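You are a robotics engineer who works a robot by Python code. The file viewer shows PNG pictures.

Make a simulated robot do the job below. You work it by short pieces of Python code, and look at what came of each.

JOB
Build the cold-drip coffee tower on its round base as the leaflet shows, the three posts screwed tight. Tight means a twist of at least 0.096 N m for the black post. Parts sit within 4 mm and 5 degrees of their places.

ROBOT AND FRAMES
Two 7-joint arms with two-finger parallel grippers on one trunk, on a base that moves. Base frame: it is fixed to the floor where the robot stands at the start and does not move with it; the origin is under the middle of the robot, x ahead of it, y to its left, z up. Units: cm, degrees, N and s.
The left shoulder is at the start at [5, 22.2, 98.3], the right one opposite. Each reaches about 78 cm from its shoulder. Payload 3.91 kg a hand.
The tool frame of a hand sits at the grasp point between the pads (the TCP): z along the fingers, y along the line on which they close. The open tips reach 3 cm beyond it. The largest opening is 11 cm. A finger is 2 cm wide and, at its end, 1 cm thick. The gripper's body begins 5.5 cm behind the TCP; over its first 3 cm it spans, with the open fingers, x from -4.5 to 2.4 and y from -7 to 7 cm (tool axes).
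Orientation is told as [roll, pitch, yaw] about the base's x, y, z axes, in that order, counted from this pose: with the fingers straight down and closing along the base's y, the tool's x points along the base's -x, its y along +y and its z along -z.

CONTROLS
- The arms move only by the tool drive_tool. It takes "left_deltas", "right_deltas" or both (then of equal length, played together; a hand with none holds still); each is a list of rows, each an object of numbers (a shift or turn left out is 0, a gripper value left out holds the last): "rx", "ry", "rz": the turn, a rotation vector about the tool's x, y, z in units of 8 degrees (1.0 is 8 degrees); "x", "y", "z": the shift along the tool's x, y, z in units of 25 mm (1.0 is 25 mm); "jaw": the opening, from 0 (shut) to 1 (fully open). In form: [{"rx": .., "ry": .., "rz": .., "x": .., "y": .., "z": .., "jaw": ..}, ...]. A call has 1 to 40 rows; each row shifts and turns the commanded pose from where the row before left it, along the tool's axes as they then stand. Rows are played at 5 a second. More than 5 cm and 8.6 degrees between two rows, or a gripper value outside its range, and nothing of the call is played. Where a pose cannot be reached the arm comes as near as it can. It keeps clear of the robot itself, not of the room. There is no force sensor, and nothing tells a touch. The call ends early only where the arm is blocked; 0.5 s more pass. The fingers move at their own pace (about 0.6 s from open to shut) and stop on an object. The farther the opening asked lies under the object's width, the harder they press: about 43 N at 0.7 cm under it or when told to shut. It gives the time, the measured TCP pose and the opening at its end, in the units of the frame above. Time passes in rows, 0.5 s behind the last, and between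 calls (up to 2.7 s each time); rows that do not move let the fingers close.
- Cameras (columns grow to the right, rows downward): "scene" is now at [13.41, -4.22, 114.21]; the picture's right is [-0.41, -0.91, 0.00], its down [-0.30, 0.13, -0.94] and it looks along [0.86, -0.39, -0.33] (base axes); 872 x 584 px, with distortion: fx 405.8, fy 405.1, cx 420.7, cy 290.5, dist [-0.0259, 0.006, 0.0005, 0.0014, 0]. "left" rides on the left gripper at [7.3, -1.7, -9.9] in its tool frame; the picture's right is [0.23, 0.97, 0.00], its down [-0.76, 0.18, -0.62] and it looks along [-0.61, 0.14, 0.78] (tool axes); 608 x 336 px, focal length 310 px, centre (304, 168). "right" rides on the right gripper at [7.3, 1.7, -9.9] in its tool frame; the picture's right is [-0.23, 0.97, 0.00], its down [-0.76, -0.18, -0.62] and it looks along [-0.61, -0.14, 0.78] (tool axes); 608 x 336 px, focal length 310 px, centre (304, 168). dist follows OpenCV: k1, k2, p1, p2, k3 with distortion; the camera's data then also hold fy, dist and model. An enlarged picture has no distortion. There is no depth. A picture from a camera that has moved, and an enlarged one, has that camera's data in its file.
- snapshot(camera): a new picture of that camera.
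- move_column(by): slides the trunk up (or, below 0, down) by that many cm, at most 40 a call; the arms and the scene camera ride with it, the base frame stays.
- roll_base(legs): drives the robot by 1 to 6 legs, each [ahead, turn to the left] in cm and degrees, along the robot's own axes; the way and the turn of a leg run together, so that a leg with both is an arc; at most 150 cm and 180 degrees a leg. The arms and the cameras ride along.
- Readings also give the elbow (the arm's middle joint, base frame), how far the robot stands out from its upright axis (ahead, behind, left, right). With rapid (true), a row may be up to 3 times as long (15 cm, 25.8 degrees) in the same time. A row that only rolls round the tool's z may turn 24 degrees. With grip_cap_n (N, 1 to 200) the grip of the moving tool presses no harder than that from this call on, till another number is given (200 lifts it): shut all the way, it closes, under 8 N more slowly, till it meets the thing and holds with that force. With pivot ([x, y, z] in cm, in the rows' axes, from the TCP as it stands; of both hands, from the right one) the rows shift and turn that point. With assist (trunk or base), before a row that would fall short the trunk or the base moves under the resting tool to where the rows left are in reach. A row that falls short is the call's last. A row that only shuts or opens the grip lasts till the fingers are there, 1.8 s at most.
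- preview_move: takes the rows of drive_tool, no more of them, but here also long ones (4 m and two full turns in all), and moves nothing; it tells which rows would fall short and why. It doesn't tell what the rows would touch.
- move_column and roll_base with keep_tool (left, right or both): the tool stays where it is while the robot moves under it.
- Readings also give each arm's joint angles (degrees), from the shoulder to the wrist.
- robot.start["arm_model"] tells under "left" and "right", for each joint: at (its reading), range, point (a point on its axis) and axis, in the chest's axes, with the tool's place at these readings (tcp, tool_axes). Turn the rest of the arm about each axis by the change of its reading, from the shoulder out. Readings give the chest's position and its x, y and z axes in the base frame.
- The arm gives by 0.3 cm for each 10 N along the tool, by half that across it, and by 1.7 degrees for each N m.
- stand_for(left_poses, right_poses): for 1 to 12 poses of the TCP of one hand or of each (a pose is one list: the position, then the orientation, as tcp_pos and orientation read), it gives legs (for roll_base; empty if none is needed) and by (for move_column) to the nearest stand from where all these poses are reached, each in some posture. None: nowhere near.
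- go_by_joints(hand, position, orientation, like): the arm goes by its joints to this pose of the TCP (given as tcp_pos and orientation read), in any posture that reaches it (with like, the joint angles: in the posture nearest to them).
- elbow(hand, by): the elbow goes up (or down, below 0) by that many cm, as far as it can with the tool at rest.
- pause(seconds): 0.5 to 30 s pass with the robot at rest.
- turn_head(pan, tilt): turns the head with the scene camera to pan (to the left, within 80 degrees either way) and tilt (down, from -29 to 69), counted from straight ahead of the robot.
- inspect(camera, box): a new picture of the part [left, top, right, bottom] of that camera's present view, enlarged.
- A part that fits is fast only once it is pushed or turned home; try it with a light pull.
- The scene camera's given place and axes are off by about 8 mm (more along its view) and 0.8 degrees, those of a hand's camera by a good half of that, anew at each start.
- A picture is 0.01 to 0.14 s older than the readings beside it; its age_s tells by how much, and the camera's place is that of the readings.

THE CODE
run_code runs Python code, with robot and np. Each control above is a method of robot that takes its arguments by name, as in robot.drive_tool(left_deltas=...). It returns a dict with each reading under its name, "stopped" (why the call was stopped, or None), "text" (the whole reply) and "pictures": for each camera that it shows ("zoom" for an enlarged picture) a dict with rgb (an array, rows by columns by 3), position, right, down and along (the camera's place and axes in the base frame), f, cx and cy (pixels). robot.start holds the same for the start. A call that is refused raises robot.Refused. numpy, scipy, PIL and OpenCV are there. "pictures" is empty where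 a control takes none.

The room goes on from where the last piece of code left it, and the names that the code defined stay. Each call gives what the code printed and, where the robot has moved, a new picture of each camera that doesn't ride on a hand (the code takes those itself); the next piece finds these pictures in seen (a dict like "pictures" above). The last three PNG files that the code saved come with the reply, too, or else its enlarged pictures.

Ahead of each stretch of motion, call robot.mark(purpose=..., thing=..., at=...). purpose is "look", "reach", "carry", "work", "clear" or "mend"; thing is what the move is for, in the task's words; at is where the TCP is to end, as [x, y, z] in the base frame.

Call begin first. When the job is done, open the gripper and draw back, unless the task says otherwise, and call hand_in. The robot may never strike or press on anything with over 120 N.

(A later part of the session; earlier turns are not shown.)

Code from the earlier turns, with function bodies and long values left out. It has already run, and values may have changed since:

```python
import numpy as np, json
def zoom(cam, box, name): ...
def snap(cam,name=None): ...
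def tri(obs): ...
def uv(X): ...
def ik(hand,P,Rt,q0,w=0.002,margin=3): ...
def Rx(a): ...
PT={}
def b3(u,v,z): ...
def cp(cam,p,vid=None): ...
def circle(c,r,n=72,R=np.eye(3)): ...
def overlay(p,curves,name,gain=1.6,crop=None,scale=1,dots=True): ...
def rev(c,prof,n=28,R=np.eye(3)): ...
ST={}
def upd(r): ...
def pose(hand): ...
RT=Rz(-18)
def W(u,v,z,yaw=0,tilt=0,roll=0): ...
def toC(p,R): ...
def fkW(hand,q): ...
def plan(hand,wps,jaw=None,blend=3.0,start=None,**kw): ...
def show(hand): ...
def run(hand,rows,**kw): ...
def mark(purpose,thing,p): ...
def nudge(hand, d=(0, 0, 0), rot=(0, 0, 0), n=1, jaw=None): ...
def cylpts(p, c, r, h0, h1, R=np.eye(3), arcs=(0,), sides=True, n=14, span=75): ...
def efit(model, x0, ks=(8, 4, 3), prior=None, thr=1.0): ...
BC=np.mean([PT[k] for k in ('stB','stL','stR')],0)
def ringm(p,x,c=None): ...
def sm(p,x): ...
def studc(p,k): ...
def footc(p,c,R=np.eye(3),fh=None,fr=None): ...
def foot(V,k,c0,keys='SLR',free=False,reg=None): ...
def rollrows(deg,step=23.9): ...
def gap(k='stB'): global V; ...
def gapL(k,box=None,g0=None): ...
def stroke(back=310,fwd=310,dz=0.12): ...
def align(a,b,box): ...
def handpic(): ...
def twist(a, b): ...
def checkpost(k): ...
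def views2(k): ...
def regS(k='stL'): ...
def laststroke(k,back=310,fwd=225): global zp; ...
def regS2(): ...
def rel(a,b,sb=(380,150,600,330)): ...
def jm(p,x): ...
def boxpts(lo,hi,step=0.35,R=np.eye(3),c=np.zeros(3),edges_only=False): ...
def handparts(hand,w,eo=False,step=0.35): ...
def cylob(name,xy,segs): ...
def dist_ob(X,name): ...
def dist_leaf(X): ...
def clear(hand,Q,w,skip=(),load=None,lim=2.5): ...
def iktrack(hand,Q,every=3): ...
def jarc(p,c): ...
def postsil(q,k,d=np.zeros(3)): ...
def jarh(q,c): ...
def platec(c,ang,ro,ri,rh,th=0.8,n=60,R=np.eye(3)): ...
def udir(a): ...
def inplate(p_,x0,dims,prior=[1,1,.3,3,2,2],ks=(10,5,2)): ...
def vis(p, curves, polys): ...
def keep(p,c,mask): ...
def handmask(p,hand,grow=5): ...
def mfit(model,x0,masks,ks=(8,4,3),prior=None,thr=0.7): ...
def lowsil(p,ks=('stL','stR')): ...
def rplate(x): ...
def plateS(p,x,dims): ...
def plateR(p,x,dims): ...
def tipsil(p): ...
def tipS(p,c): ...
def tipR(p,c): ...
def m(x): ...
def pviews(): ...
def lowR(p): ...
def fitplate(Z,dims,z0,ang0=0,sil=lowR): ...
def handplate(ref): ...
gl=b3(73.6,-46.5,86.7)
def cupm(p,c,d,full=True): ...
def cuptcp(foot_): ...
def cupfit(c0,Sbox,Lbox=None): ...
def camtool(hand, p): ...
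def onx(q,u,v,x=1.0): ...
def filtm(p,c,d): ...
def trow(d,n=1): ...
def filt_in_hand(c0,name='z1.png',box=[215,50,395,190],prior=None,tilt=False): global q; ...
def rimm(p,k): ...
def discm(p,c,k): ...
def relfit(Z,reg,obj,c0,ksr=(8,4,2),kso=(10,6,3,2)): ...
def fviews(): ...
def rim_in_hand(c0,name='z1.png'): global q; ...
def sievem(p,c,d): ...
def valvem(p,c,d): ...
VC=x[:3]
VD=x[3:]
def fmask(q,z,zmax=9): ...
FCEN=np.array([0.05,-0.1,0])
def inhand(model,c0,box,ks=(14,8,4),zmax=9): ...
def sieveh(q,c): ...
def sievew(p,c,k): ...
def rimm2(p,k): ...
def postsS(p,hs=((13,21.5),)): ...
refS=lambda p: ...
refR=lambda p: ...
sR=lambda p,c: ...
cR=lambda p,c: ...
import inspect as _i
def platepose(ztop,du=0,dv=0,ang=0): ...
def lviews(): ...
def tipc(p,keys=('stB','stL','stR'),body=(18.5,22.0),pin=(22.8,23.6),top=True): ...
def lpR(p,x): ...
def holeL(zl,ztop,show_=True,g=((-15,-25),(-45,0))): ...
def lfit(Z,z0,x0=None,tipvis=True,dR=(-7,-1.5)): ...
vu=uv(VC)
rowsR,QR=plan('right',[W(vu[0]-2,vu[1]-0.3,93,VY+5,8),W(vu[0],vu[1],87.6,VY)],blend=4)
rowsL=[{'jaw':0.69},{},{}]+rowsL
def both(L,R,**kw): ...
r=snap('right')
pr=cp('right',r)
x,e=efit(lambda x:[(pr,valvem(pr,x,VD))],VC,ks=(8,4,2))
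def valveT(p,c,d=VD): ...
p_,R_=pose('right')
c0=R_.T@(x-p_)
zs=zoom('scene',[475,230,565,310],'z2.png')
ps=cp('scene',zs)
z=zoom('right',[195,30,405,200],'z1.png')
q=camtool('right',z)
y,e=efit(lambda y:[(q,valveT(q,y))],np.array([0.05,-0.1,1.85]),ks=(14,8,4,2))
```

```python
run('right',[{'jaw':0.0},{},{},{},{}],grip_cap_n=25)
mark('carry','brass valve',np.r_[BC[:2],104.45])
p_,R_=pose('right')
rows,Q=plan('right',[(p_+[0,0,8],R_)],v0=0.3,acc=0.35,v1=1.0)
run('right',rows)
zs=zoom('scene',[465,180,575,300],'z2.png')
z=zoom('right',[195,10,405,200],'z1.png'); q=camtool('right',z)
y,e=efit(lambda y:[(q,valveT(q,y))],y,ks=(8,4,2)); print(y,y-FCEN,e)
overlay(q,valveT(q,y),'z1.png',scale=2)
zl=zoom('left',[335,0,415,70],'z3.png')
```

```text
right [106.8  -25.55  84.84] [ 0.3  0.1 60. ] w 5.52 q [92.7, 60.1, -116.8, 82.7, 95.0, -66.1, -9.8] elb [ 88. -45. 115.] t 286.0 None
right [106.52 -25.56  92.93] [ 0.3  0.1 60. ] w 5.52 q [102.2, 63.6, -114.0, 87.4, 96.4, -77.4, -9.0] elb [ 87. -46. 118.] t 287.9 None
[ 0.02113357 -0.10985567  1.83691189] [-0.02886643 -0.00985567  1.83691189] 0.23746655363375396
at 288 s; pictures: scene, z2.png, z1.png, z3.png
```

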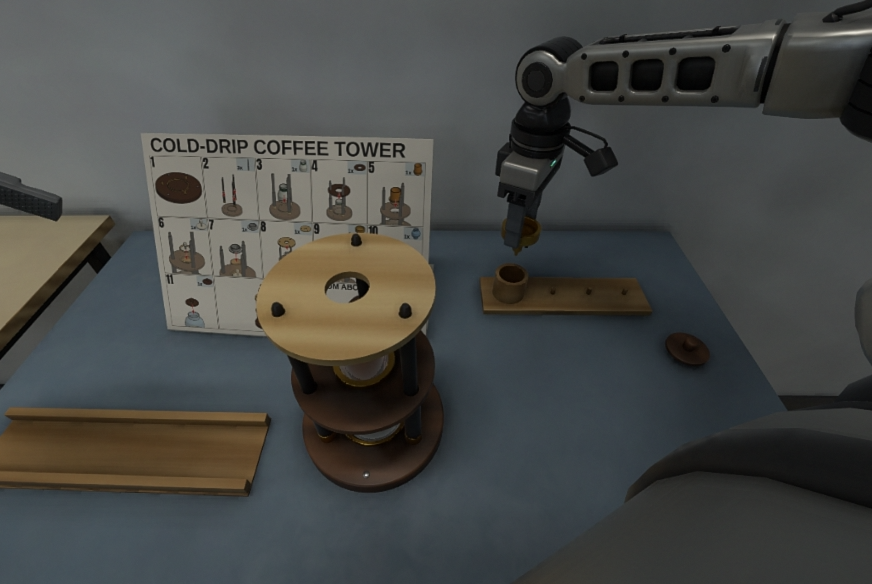

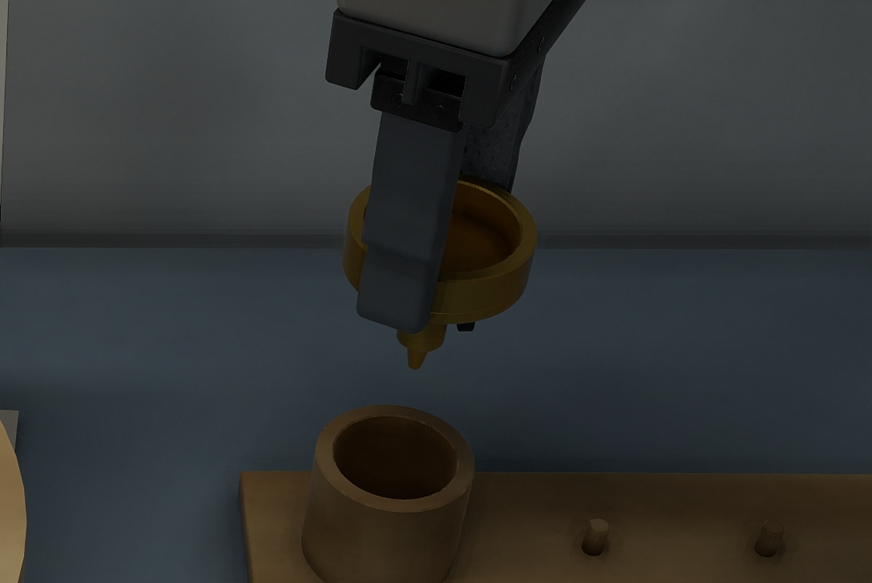

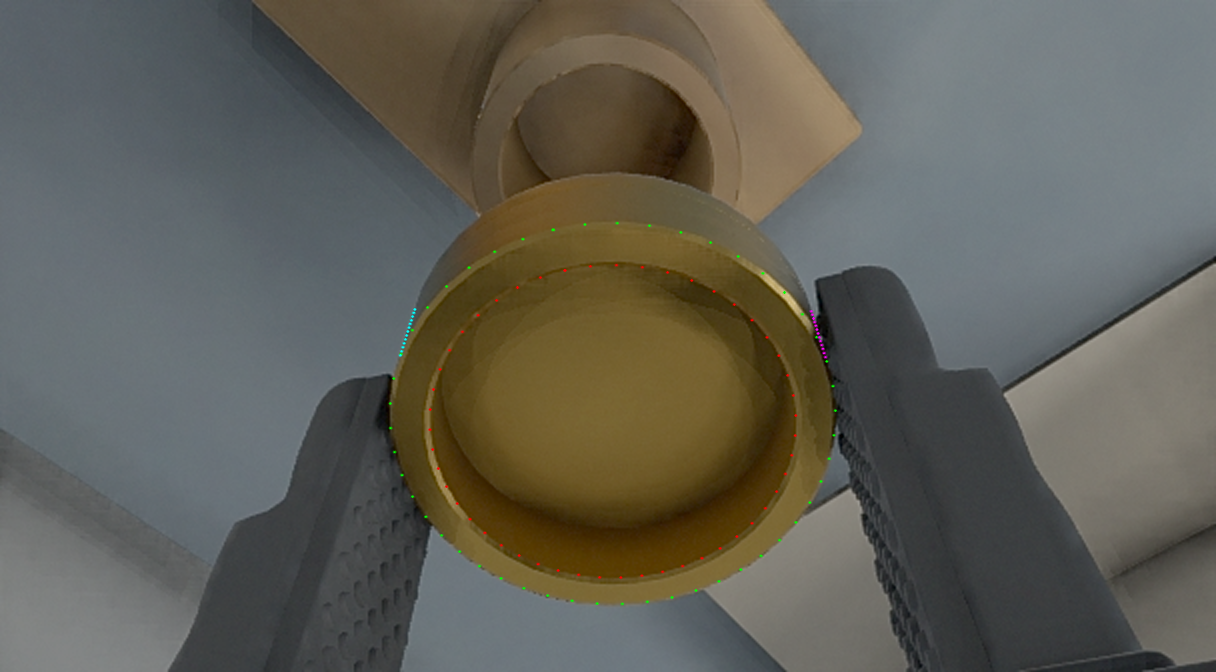

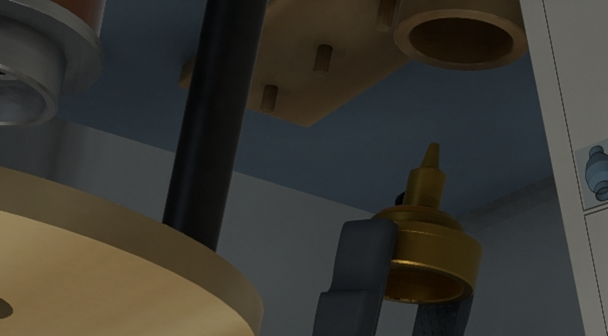

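```python
ps=cp('scene',zs); pL=cp('left',zl)
tip,e1=tri([(ps,414,367),(pL,435,143)]); kn,e2=tri([(ps,466,322),(pL,402,199)])
p_,R_=pose('right'); top=p_+R_@(y-FCEN)
print(uv(top),uv(tip),e1,uv(kn),e2)
d=uv(kn)-uv(tip); print(d,np.degrees(np.arctan2(d[1],d[0]))%360)
prof=[(0,2.77),(-1.54,2.77),(-1.56,1.9),(-2.4,1.5),(-2.4,0.7),(-4.0,0.7),(-5.2,0.2)]
c=np.r_[tip[:2],top[2]]
overlay(pL,rev(c,prof,40),'z3.png',crop=(320,120,520,336),scale=3.5,gain=2.2)
overlay(ps,rev(c,prof,40),'z2.png',crop=(320,160,560,400),scale=3,gain=2.2)
```

```text
[106.53626765 -25.54158325  91.0930141 ] [106.17908837 -25.65161982  85.6457583 ] [0.026284934669532134, 0.02628493466954096] [105.9365381  -26.91485734  87.64946554] [0.058080012843770665, 0.05808001284379928]
[-0.24255027 -1.26323752  2.00370724] 259.1310955803406
at 288 s; pictures: z3.png, z2.png
```

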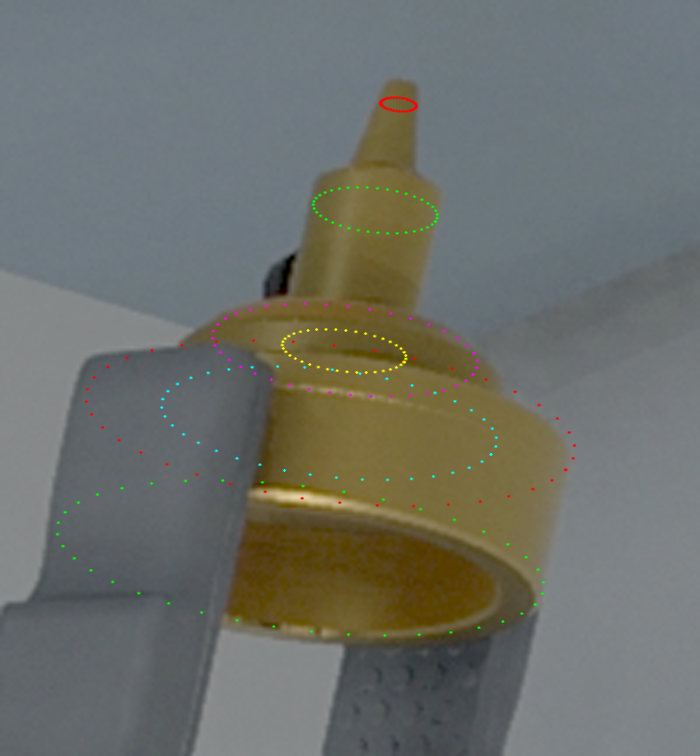

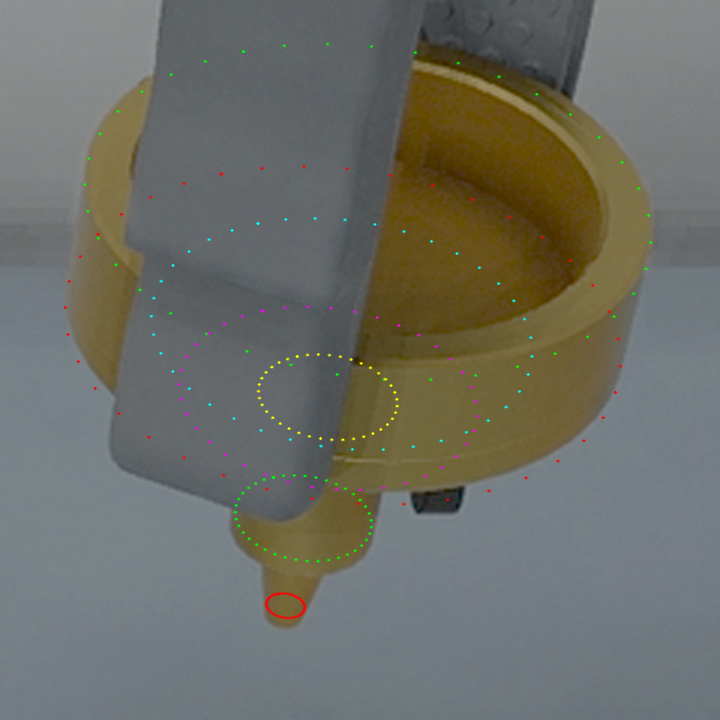

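```python
VT=y-FCEN   # valve top centre in tool frame
VPROF=[(0,2.77),(-1.54,2.77),(-1.56,1.9),(-2.4,1.5),(-3.1,1.5),(-3.8,1.5),(-4.25,0.7),(-5.45,0.2)]
ldv=np.vstack([circle([0,0,VT[2]-h],r_,24) for h,r_ in VPROF])
bu=uv(BC)[:2]+[-0.02,0.02]; VY2=70
zt=101.1+1.54+VT[2]; print(zt)
rows,Q=plan('right',[W(100,-23,108,63),W(bu[0]+0.5,bu[1]-0.5,113,VY2),W(bu[0],bu[1],zt+2.7,VY2)],blend=[8,2.6],v0=1.0,v1=0.35,acc=0.55)
clear('right',Q[:-4],5.5,skip=('valve',),load=ldv); iktrack('right',Q)
print(np.array([uv(q[0]) for q in Q]).round(1))
r_=robot.preview_move(right_deltas=rows); print(r_['text'][:300])
```

```text
104.4769118930282
clear: []
0 [ 102.   64. -114.   88.   96.  -77.   -9.] 0.0 [ 88. -46. 118.]
3 [ 108.   66. -112.   94.   97.  -84.   -5.] 0.0 [ 87. -47. 119.]
6 [ 118.   65. -107.  102.  103.  -95.    2.] 0.0 [ 86. -47. 122.]
9 [ 122.   56. -103.  109.  111.  -97.   16.] 0.0 [ 87. -44. 125.]
12 [123.  41. -99. 110. 118. -94.  28.] 0.0 [ 88. -37. 129.]
15 [ 120.   35. -101.  113.  116.  -88.   34.] 0.0 [ 89. -34. 128.]
17 [ 119.   35. -102.  114.  113.  -85.   35.] 0.0 [ 89. -33. 128.]
[[106.5 -25.6  92.9]
 [106.  -25.4  94.1]
 [105.3 -25.1  95.7]
 [104.4 -24.7  97.8]
 [103.3 -24.3 100.4]
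 [101.8 -23.6 103.4]
 [100.  -22.3 106. ]
 [ 97.9 -20.5 108. ]
 [ 95.6 -18.2 109.3]
 [ 93.3 -15.7 110.1]
 [ 91.  -13.2 110.8]
 [ 88.7 -10.7 111.5]
 [ 86.6  -8.4 112.2]
 [ 84.7  -6.4 112.4]
 [ 83.9  -5.5 110.6]
 [ 83.8  -5.4 108.9]
 [ 83.7  -5.3 107.8]
 [ 83.6  -5.2 107.2]]
every row is in reach
at 288 s; pictures: scene
```

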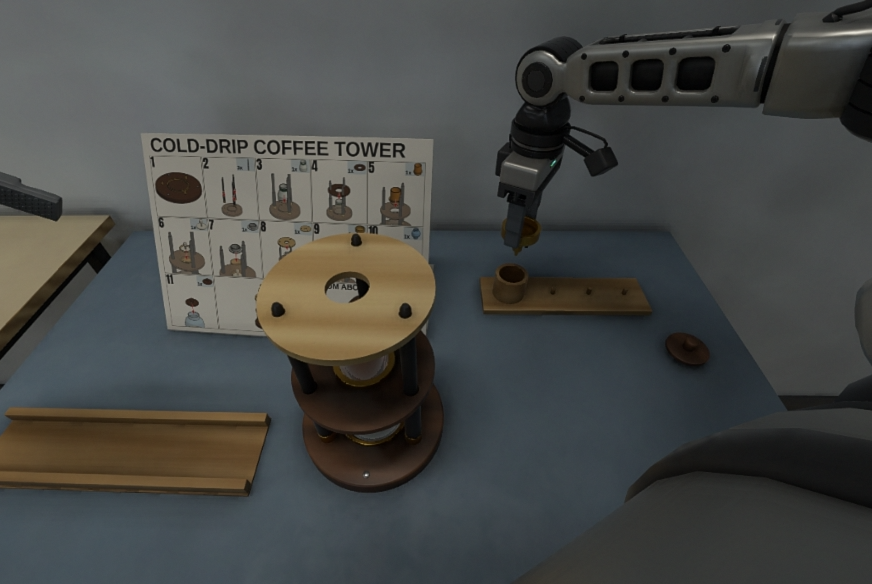

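```python
run('right',rows)
def vviews(): return {'R':zoom('right',[195,10,405,200],'z1.png'),'S':zoom('scene',[250,200,460,370],'z2.png'),'L':zoom('left',[230,15,370,115],'z3.png')}
Z=vviews()
def regL(p,k):
    c=np.r_[BC[:2],101.1]
    out=[circle(c,7.88,120)]
    if k=='S': out+=cylpts(p,c,7.88,0,0,arcs=(-0.75,),sides=False,n=30,span=60)
    if k=='L': out+=cylpts(p,c,7.88,-0.65,-0.1,arcs=(-0.75,),n=30,span=75)
    if k!='R': out+=cylpts(p,c,2.0,0,0,arcs=(0,),sides=False,n=20,span=90)
    return out
def objV(p,x,k):
    out=[circle(x,2.77,50),circle(x,2.29,50)]+cylpts(p,x,2.77,-1.45,-.15,arcs=(-1.54,),n=24)
    return out
p_,R_=pose('right'); top=p_+R_@VT; print(uv(top)-uv(BC))
x=relfit(Z,regL,objV,top); print((uv(x)-uv(BC))[:2],x[2])
```

```text
right [ 83.62  -5.23 107.15] [-0.1  0.2 70.1] w 5.52 q [119.2, 35.1, -102.3, 114.3, 113.7, -85.4, 34.6] elb [ 89. -33. 128.] t 291.6 None
[-0.00092902  0.02596321 27.31301853]
R [-0.3  6.4] 0.32 S [-3.2 -2.7] 0.26 L [-3.7  2.7] 0.26 res 0.42
[-0.04179285 -0.15217757] 105.24100723350087
at 292 s; pictures: scene, z1.png, z2.png, z3.png
```

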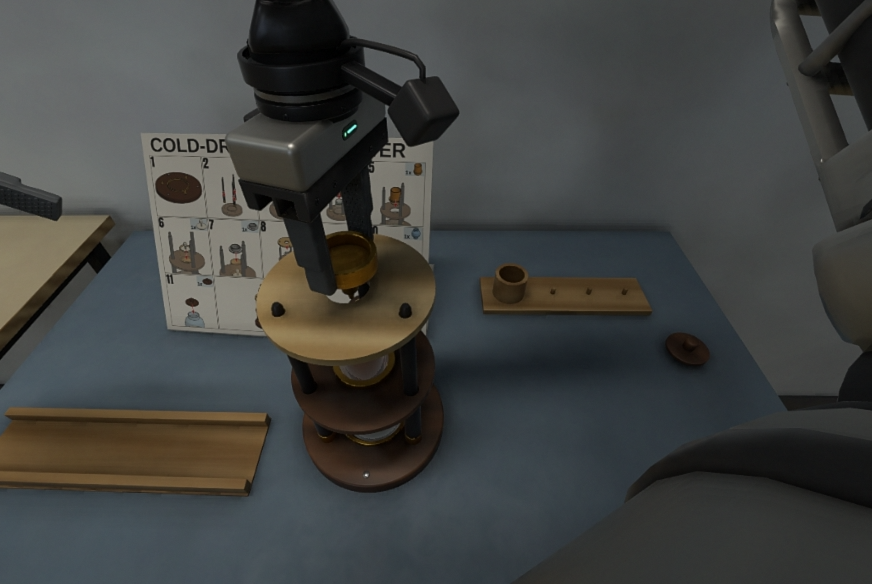

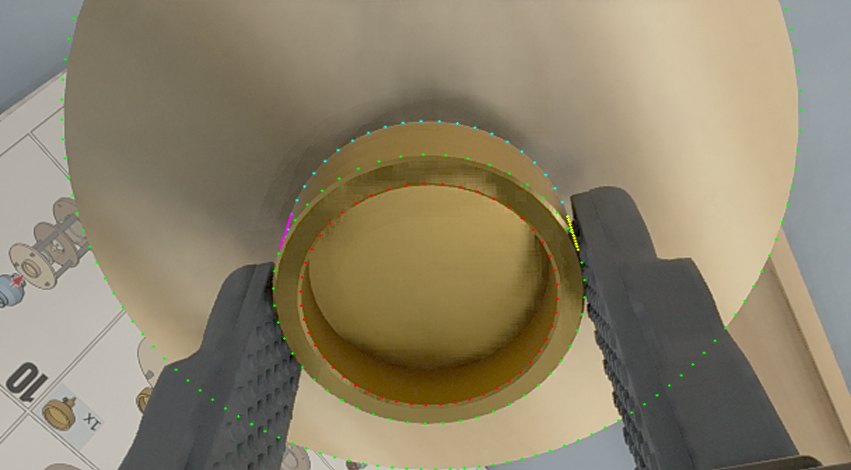

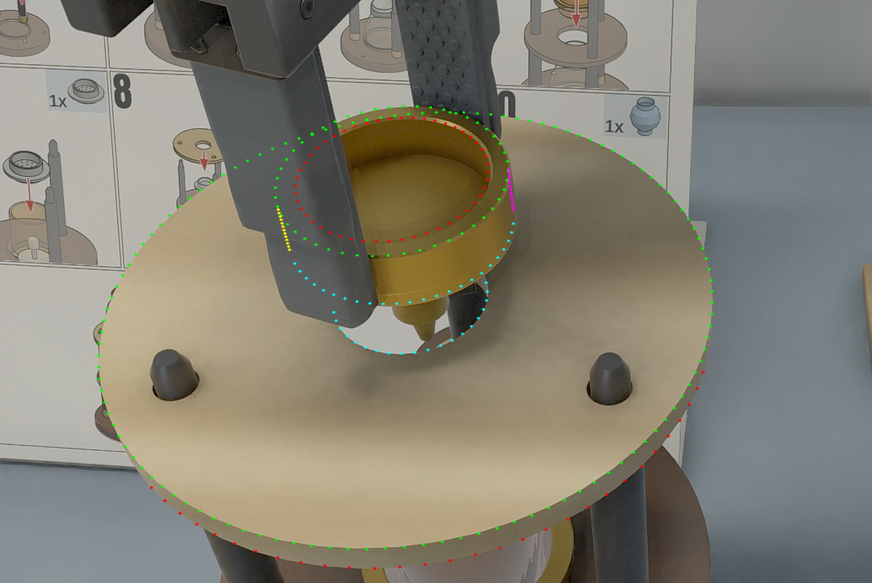

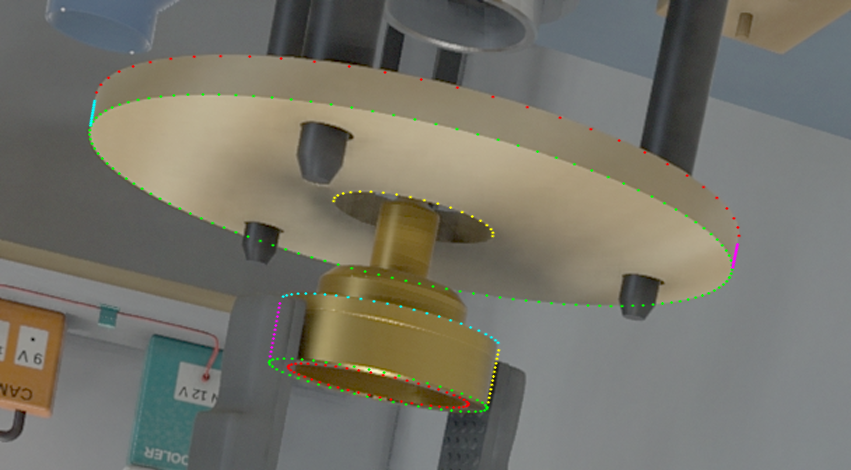

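```python
run('right',nudge('right',(0.03,0.11,-1.85),n=4))
Z=vviews(); x=relfit(Z,regL,objV,x+[0,0,-1.85]+RT@[0.04,0.15,0]); print((uv(x)-uv(BC))[:2],x[2])
```

```text
right [ 83.68  -5.16 105.36] [-0.1  0.2 70.2] w 5.52 q [118.4, 34.8, -104.5, 115.2, 112.0, -82.8, 34.9] elb [ 89. -33. 127.] t 292.8 None
R [-1.8  5. ] 0.68 S [-3.3 -2.8] 0.28 L [-3.5  2.6] 0.25 res 0.51
[-0.00152953 -0.03372034] 103.39825820884148
at 293 s; pictures: scene, z1.png, z2.png, z3.png
```

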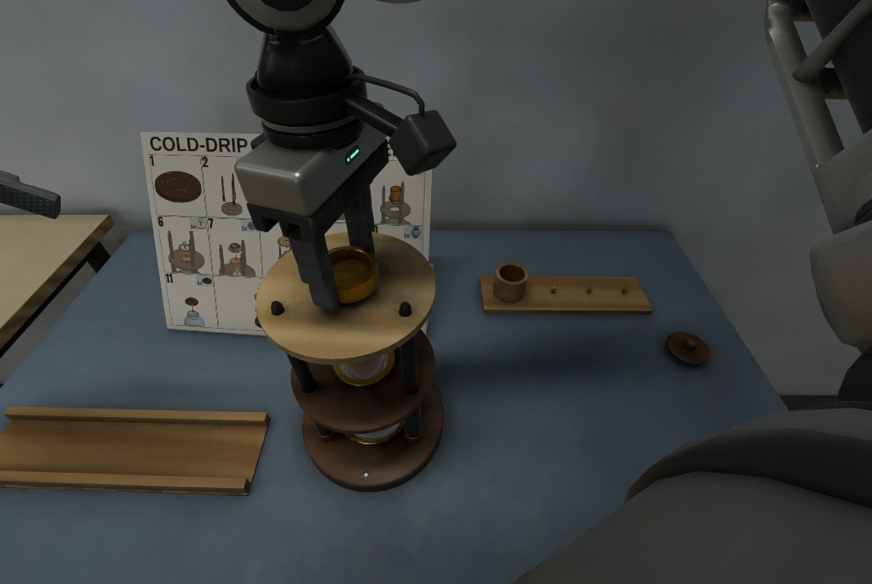

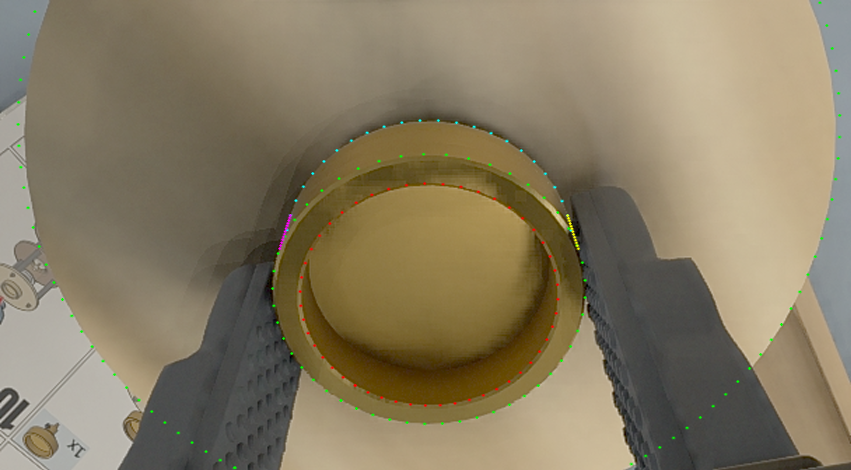

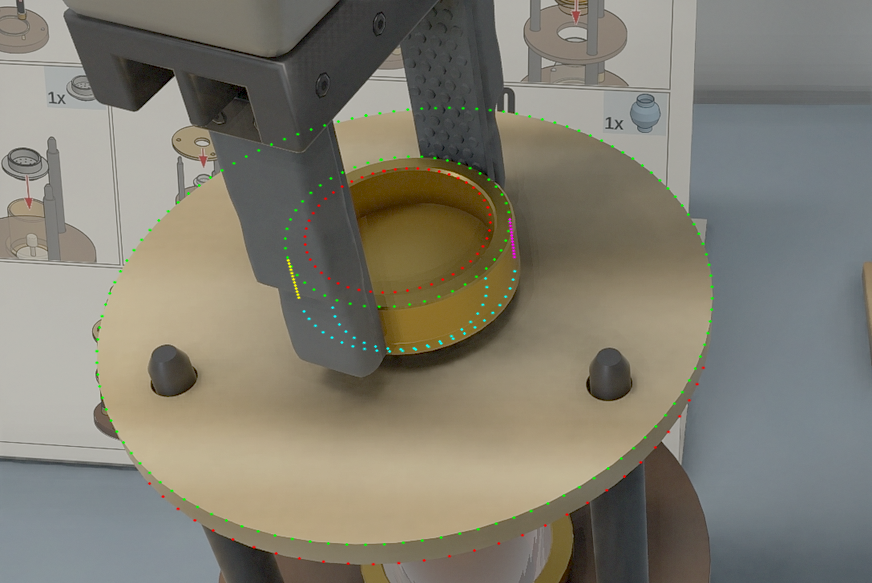

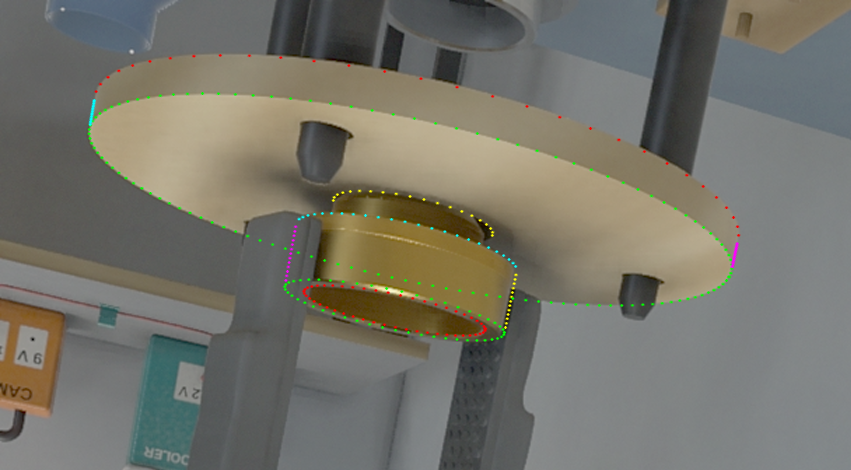

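```python
run('right',nudge('right',(0,0.05,-0.75),n=3))
Z=vviews(); x=relfit(Z,regL,objV,x+[0,0,-0.75]); print((uv(x)-uv(BC))[:2],x[2])
```

```text
right [ 83.68  -5.11 104.58] [-0.1  0.2 70.2] w 5.52 q [117.7, 34.6, -104.9, 115.6, 111.1, -82.1, 35.4] elb [ 90. -33. 127.] t 293.8 None
R [-2.2  4.7] 0.6 S [-3.  -1.9] 0.26 L [-4.9  2.4] 0.28 res 0.44
[-0.05929732 -0.02086962] 102.70690254393499
at 294 s; pictures: scene, z1.png, z2.png, z3.png
```

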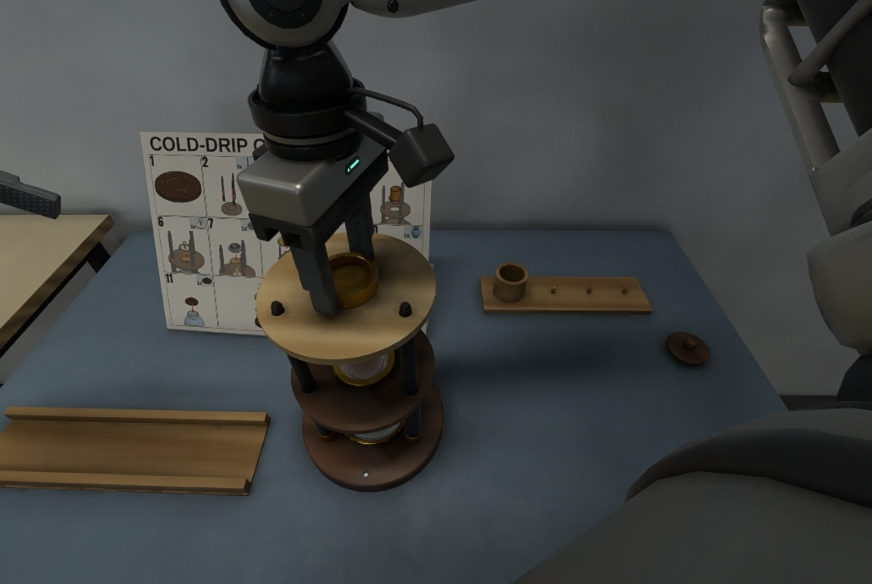

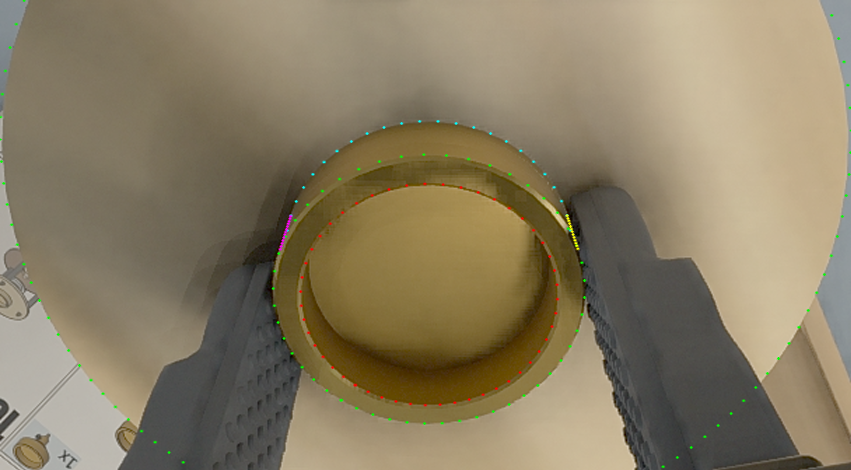

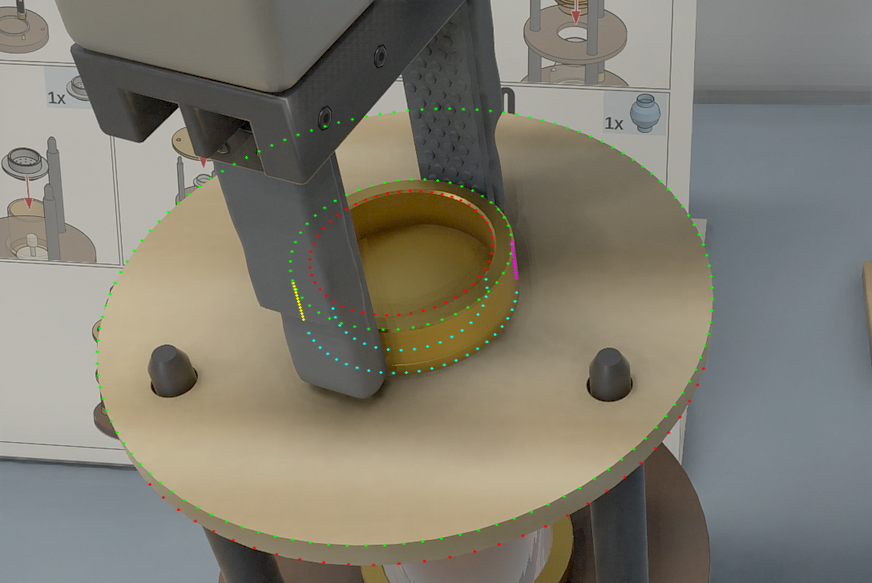

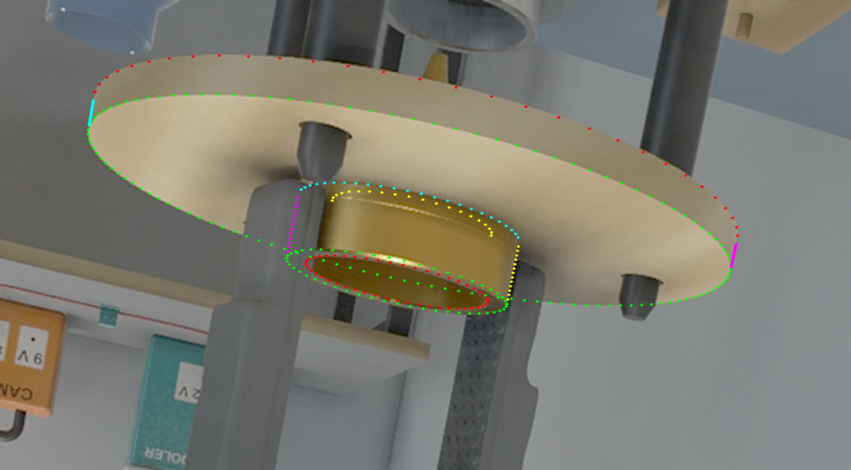

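```python
cylob('valve',BC,[(101.1,102.65,2.77)])
print(uv(gl) if len(np.shape(gl))==1 else gl)
gu_=np.array([73.6,-46.5]); p_,R_=pose('right')
for yw in (-30,0,30,70,110):
    rows,Q=plan('right',[(p_+[0,0,5],R_),W(81,-32,106,(70+yw)/2),W(gu_[0]+0.5,gu_[1]+0.5,97,yw),W(gu_[0],gu_[1],92.2,yw)],blend=[2.5,8,3])
    r2,Q2=plan('right',[W(gu_[0],gu_[1],88.2,yw)],start=Q[-1])
    r_=robot.preview_move(right_deltas=rows+r2); print(yw,len(rows),r_['text'][:400])
    iktrack('right',Q+Q2,every=8)
```

```text
[ 73.6 -46.5  86.7]
-30 19 right hand would fall short: row 10, 11, 12, 13, 14, 17, 18, 21 (row 10: joint 4 at its end (1 is at the shoulder); short by 3.6 cm and 8.0 degrees; the last pose is in reach with the trunk moved by 5.0 cm; with assist the robot looks for a place from which the rows are in reach)
0 [ 118.   35. -105.  116.  111.  -82.   35.] 0.0 [ 90. -33. 127.]
8 [ 133.   78. -107.  141.  115.  -99.   59.] 0.1 [ 82. -53. 121.]
16 [  97.  144.  -91.  141.   95. -100.   55.] 3.16 [ 51. -58. 113.]
24 [ 35. 136. -98. 141.  81. -30.  65.] 1.56 [ 63. -56. 132.]
0 19 right hand would fall short: row 10, 11, 12, 13, 14, 15, 16, 17, 18, 19, 21, 22 (row 10: joint 4 at its end (1 is at the shoulder); short by 2.3 cm and 3.0 degrees; the last pose is in reach with the trunk moved by 5.0 cm; with assist the robot looks for a place from which the rows are in reach)
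0 [ 118.   35. -105.  116.  111.  -82.   35.] 0.0 [ 90. -33. 127.]
8 [ 131.   75. -105.  140.  116.  -98.   48.] 0.0 [ 82. -52. 122.]
16 [ 93. 144. -91. 141.  94. -97.  25.] 3.16 [ 51. -59. 114.]
24 [ 35. 136. -97. 141.  81. -30.  35.] 1.56 [ 63. -56. 132.]
30 19 right hand would fall short: row 10, 11, 12, 13, 14, 15, 16, 17, 18, 19, 21, 22 (row 10: joint 4 at its end (1 is at the shoulder); short by 2.3 cm and 2.0 degrees; the last pose is in reach with the trunk moved by 5.0 cm; with assist the robot looks for a place from which the rows are in reach)
0 [ 118.   35. -105.  116.  111.  -82.   35.] 0.0 [ 90. -33. 127.]
8 [ 130.   75. -104.  140.  115.  -98.   38.] 0.0 [ 83. -52. 121.]
16 [ 94. 144. -91. 141.  94. -97.  -4.] 3.16 [ 51. -59. 114.]
24 [ 35. 136. -97. 141.  81. -30.   5.] 1.56 [ 63. -56. 132.]
70 19 right hand would fall short: row 10, 11, 12, 13, 14, 15, 16, 17, 18, 19, 20, 21, 22 (row 10: joint 4 at its end (1 is at the shoulder); short by 2.3 cm and 0.0 degrees; the last pose is in reach with the trunk moved by 5.0 cm; with assist the robot looks for a place from which the rows are in reach)
0 [ 118.   35. -105.  116.  111.  -82.   35.] 0.0 [ 90. -33. 127.]
8 [ 128.   75. -102.  140.  115.  -98.   25.] 0.0 [ 83. -52. 121.]
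16 [ 94. 144. -91. 141.  94. -97. -43.] 3.16 [ 51. -59. 114.]
24 [ 35. 136. -97. 141.  81. -30. -35.] 1.56 [ 63. -56. 132.]
110 19 right hand would fall short: row 10, 11, 12, 13, 14, 15, 16, 17, 18, 19, 20, 21, 22 (row 10: joint 4 at its end (1 is at the shoulder); short by 2.3 cm and 2.0 degrees; the last pose is in reach with the trunk moved by 5.0 cm; with assist the robot looks for a place from which the rows are in reach)
0 [ 118.   35. -105.  116.  111.  -82.   35.] 0.0 [ 90. -33. 127.]
8 [ 127.   75. -101.  140.  115.  -99.   12.] 0.01 [ 83. -52. 121.]
16 [ 94. 144. -91. 141.  94. -97. -83.] 3.16 [ 51. -59. 114.]
24 [ 35. 136. -97. 141.  81. -30. -75.] 1.56 [ 63. -56. 132.]
at 294 s; pictures: scene
```

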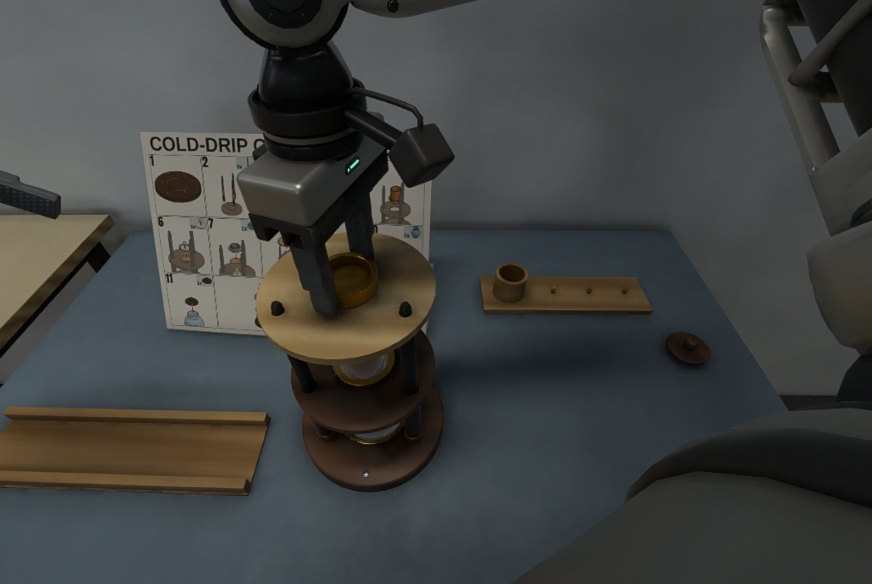

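```python
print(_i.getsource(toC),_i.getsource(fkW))
q=np.array(ST['right_joint angles']); J=fkW('right',q)[2]; print(np.array([uv(j) for j in J]).round(1))
def iktrack2(hand,Q,dz,every=3,q=None,dxy=(0,0),margin=1):
    q=np.array(ST[hand+'_joint angles']) if q is None else q; worst=0
    for i,(p,R) in enumerate(Q):
        q,e=ik(hand,*toC(p-[dxy[0],dxy[1],dz],R),q,w=0.01,margin=margin); worst=max(worst,e)
        if i%every==0 or i==len(Q)-1: print(i,uv(p).round(0),q.round(0),round(e,2),(uv(fkW(hand,q)[2][3])+[0,0,dz]).round(0))
    print('worst',round(worst,2)); return q
for yw,tl in ((70,0),(120,10)):
    st=(p_+[0,0,8.5],R_)
    rows,Q=plan('right',[W(88,-28,108,(70+yw)/2,tl/2),W(gu_[0]+3,gu_[1]-1.5,96,yw,tl),W(gu_[0],gu_[1],92,yw,tl),W(gu_[0],gu_[1],88.2,yw,tl)],blend=[10,3,1],start=st)
    iktrack2('right',Q,8.5,2)
print(robot.stand_for(right_poses=[list(b3(*gu_,88.2))+[0,0,52],list(b3(*gu_,95))+[0,0,52],list(np.r_[BC[:2],118])+[0,0,52]]))
```

```text
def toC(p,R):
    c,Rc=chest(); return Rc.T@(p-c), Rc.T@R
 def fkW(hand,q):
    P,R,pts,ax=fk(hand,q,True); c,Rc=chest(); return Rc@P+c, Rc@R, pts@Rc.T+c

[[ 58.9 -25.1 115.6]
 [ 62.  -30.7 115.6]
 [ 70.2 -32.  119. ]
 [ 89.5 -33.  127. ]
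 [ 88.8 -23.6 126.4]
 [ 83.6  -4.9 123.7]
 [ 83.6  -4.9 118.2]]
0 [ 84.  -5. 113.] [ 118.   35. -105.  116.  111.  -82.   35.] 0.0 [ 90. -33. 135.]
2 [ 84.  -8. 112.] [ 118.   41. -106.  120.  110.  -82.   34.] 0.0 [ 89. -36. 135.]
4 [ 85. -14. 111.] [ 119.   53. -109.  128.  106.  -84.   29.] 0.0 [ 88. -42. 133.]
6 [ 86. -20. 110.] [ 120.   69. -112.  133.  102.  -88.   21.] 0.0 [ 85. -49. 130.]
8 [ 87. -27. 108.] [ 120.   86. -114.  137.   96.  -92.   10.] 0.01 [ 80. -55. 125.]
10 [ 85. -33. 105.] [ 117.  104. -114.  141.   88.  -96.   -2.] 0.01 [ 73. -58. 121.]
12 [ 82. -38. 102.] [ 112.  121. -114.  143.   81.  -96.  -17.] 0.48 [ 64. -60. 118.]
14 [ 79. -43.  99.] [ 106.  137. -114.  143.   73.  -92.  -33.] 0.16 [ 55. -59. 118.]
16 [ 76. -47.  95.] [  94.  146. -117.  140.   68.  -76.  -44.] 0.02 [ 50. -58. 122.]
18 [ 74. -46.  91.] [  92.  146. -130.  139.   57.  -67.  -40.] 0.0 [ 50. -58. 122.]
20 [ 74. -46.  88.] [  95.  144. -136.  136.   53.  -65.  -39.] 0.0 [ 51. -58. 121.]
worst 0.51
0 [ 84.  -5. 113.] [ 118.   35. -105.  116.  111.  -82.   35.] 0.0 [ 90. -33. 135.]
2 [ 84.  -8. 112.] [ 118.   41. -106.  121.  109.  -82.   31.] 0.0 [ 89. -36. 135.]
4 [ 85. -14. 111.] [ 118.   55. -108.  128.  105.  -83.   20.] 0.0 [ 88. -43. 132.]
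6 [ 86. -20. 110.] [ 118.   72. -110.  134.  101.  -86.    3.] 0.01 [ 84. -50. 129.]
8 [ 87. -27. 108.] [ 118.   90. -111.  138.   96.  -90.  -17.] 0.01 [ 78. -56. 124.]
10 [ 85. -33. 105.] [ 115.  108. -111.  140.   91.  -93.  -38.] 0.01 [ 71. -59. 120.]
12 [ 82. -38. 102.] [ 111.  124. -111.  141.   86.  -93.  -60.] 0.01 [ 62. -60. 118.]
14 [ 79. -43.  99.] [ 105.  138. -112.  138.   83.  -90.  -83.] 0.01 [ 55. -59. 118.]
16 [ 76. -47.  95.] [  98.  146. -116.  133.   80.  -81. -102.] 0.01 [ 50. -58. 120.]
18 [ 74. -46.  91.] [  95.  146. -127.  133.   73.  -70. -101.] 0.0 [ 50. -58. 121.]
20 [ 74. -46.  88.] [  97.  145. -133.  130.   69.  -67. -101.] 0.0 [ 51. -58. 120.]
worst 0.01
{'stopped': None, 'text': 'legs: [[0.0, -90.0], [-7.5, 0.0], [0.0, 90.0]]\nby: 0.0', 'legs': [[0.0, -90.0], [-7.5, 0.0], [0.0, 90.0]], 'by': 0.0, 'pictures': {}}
at 294 s; pictures: scene
```

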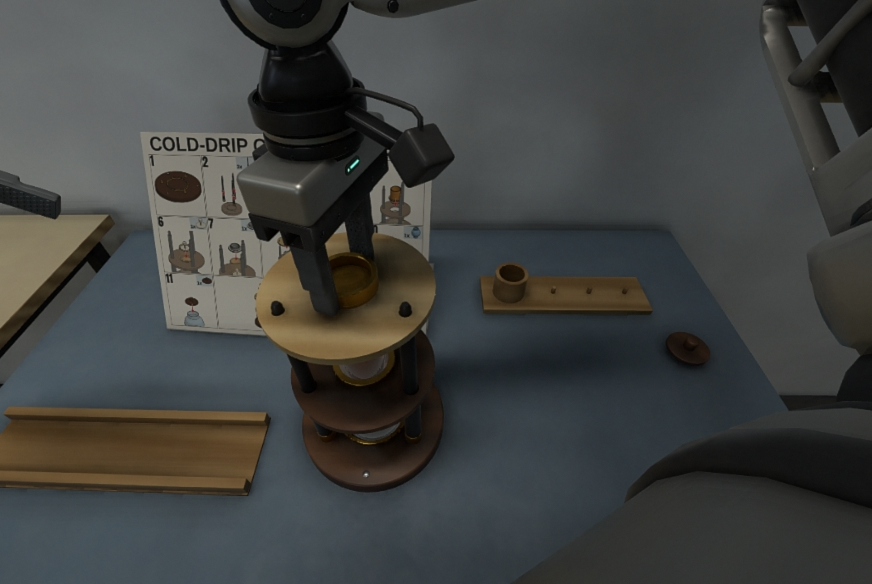

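```python
def chain(st,wps,blend=4): return plan('right',wps,start=st,blend=blend)[1]
lu=uv(PT['lidk']); print(lu)
for back,dz in ((12,0),(10,8)):
    print('---',back,dz); dxy=-back*udir(29)[:2]; yw=30
    st=(p_+[0,0,6],R_)
    Q=chain(st,[W(81,-32,106,50),W(gu_[0]+0.5,gu_[1],96,yw),W(gu_[0],gu_[1],88.2,yw)],[10,3])
    q=iktrack2('right',Q,dz,5,dxy=dxy,margin=3)
    Q=chain(Q[-1],[W(gu_[0]+1,gu_[1],100,yw),W(84,-25,117,yw),W(*bu,118,yw),W(*bu,113.5,yw)],[6,8,2])
    q=iktrack2('right',Q,dz,5,q=q,dxy=dxy,margin=3)
    Q=chain(Q[-1],[W(*bu,118,yw),W(90,-30,112,yw),W(lu[0],lu[1],90,yw),W(lu[0],lu[1],80.5,yw)],[2,8,4])
    q=iktrack2('right',Q,dz,6,q=q,dxy=dxy,margin=3)
    Q=chain(Q[-1],[W(lu[0],lu[1],90,yw),W(90,-30,115,yw),W(*bu,120,yw),W(*bu,116,yw)],[4,8,2])
    q=iktrack2('right',Q,dz,6,q=q,dxy=dxy,margin=3)
print({k:v for k,v in ST.items() if 'left' not in k and 'right' not in k})
```

```text
[ 95.21660482 -51.09238857  78.66083295]
--- 12 0
0 [ 84.  -5. 111.] [ 116.   24. -103.   81.  114.  -93.   14.] 0.03 [ 89. -28. 128.]
5 [ 82. -17. 109.] [ 121.   48. -106.  106.  111.  -92.   23.] 0.0 [ 88. -40. 126.]
10 [ 80. -33. 105.] [ 125.   82. -110.  127.  103.  -99.   26.] 0.0 [ 81. -54. 118.]
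15 [ 74. -46.  96.] [ 118.  121. -111.  138.   83. -103.   17.] 0.0 [ 65. -60. 108.]
19 [ 74. -46.  88.] [ 114.  125. -126.  136.   70.  -90.   15.] 0.0 [ 62. -60. 108.]
worst 0.03
0 [ 74. -46.  88.] [ 114.  125. -126.  136.   70.  -90.   15.] 0.0 [ 62. -60. 108.]
5 [ 75. -45. 101.] [ 122.  115. -104.  137.   93. -110.   23.] 0.01 [ 68. -59. 110.]
10 [ 81. -32. 111.] [ 126.   77.  -99.  119.  111. -108.   45.] 0.0 [ 82. -52. 121.]
15 [ 84. -17. 117.] [ 124.   43.  -97.   93.  116. -105.   51.] 0.0 [ 88. -38. 128.]
20 [ 84.  -5. 114.] [118.  23. -99.  77. 114. -98.  53.] 0.0 [ 89. -27. 128.]
21 [ 84.  -5. 114.] [117.  24. -99.  78. 114. -97.  53.] 0.0 [ 89. -27. 128.]
worst 0.01
0 [ 84.  -5. 114.] [117.  24. -99.  78. 114. -97.  53.] 0.0 [ 89. -27. 128.]
6 [ 87. -17. 115.] [ 121.   44.  -99.   90.  112. -103.   46.] 0.0 [ 89. -38. 127.]
12 [ 91. -35. 107.] [ 118.   74. -105.   99.   99. -101.   24.] 0.0 [ 84. -51. 120.]
18 [ 95. -49.  92.] [ 106.   87. -116.   87.   91.  -80.   -2.] 0.0 [ 79. -55. 116.]
23 [ 95. -51.  80.] [  91.   80. -124.   76.  100.  -58.   -8.] 0.0 [ 82. -53. 115.]
worst 0.0
0 [ 95. -51.  80.] [  91.   80. -124.   76.  100.  -58.   -8.] 0.0 [ 82. -53. 115.]
6 [ 94. -47.  95.] [ 108.   87. -112.   91.   91.  -86.    3.] 0.0 [ 79. -55. 116.]
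12 [ 91. -34. 110.] [ 121.   71. -102.   97.  102. -106.   26.] 0.0 [ 84. -50. 121.]
18 [ 86. -16. 118.] [ 123.   41.  -97.   86.  114. -106.   46.] 0.0 [ 88. -37. 128.]
24 [ 84.  -5. 116.] [ 119.   23.  -97.   75.  115. -101.   52.] 0.0 [ 88. -27. 129.]
worst 0.0
--- 10 8
0 [ 84.  -5. 111.] [ 111.   28. -107.   92.  108.  -83.   20.] 0.01 [ 90. -29. 133.]
5 [ 82. -17. 109.] [ 115.   51. -112.  115.  103.  -81.   28.] 0.0 [ 89. -41. 131.]
10 [ 80. -33. 105.] [ 117.   88. -118.  134.   90.  -89.   27.] 0.0 [ 79. -55. 124.]
15 [ 74. -46.  96.] [ 107.  125. -122.  137.   70.  -85.   15.] 0.0 [ 62. -60. 118.]
19 [ 74. -46.  88.] [ 108.  123. -140.  130.   59.  -71.   16.] 0.0 [ 63. -60. 118.]
worst 0.01
0 [ 74. -46.  88.] [ 108.  123. -140.  130.   59.  -71.   16.] 0.0 [ 63. -60. 118.]
5 [ 75. -45. 101.] [ 110.  122. -113.  139.   79.  -94.   18.] 0.0 [ 63. -60. 118.]
10 [ 81. -32. 111.] [ 119.   84. -105.  130.  101.  -99.   45.] 0.0 [ 80. -54. 125.]
15 [ 84. -17. 117.] [ 118.   49. -101.  107.  111.  -95.   56.] 0.0 [ 89. -40. 133.]
20 [ 84.  -5. 114.] [ 112.   28. -101.   91.  109.  -89.   59.] 0.0 [ 90. -29. 133.]
21 [ 84.  -5. 114.] [ 111.   28. -102.   91.  108.  -88.   60.] 0.0 [ 90. -29. 133.]
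worst 0.01
0 [ 84.  -5. 114.] [ 111.   28. -102.   91.  108.  -88.   60.] 0.0 [ 90. -29. 133.]
6 [ 87. -17. 115.] [ 115.   50. -103.  103.  107.  -93.   51.] 0.0 [ 89. -40. 132.]
12 [ 91. -35. 107.] [ 111.   80. -110.  107.   94.  -90.   25.] 0.0 [ 82. -53. 125.]
18 [ 95. -49.  92.] [  97.   87. -122.   86.   92.  -65.   -2.] 0.01 [ 80. -55. 123.]
23 [ 95. -51.  80.] [  77.   73. -127.   68.  109.  -43.  -13.] 0.0 [ 84. -50. 120.]
worst 0.01
0 [ 95. -51.  80.] [  77.   73. -127.   68.  109.  -43.  -13.] 0.0 [ 84. -50. 120.]
6 [ 94. -47.  95.] [  98.   88. -117.   92.   90.  -72.    3.] 0.0 [ 79. -55. 123.]
12 [ 91. -34. 110.] [ 112.   78. -105.  107.   96.  -96.   27.] 0.0 [ 83. -52. 126.]
18 [ 86. -16. 118.] [116.  48. -99. 100. 109. -97.  52.] 0.0 [ 89. -39. 133.]
24 [ 84.  -5. 116.] [112.  28. -99.  89. 109. -92.  59.] 0.0 [ 90. -29. 133.]
worst 0.01
{'stopped': None, 'time_s': 293.8, 'robot x, y, heading': [40.42, -27.55, 11.1], 'stands out': [56.6, 29.3, 49.1, 44.0], 'chest position': [40.32, -27.57, 115.57], 'chest axes': [[0.9813, 0.1926, -0.0001], [-0.1926, 0.9813, 0.0], [0.0001, 0.0, 1.0]], 'head pan, tilt': [-28.1, 45.1]}
at 294 s; pictures: none, as the robot has not moved
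```

```python
p_,R_=pose('right')
mark('clear','brass valve',p_+[0,0,5.5])
rows,Q=plan('right',[(p_+[0,0,5.5],R_)],v0=0.6,acc=0.6,v1=0.8)
run('right',[{'jaw':0.7},{}]+rows)
Z=vviews(); x=relfit(Z,regL,objV,x); print((uv(x)-uv(BC))[:2],x[2]); VSEAT=x.copy()
```

```text
right [ 83.69  -5.09 110.25] [-0.1  0.2 70.2] w 7.71 q [123.0, 34.2, -101.0, 111.2, 118.2, -88.3, 32.9] elb [ 88. -33. 129.] t 296.0 None
R [0.3 2.7] 0.22 S [-3.  -1.6] 0.26 L [-4.6  2.5] 0.29 res 0.49
[-0.09750137 -0.06596342] 102.6491858273638
at 296 s; pictures: scene, z1.png, z2.png, z3.png
```

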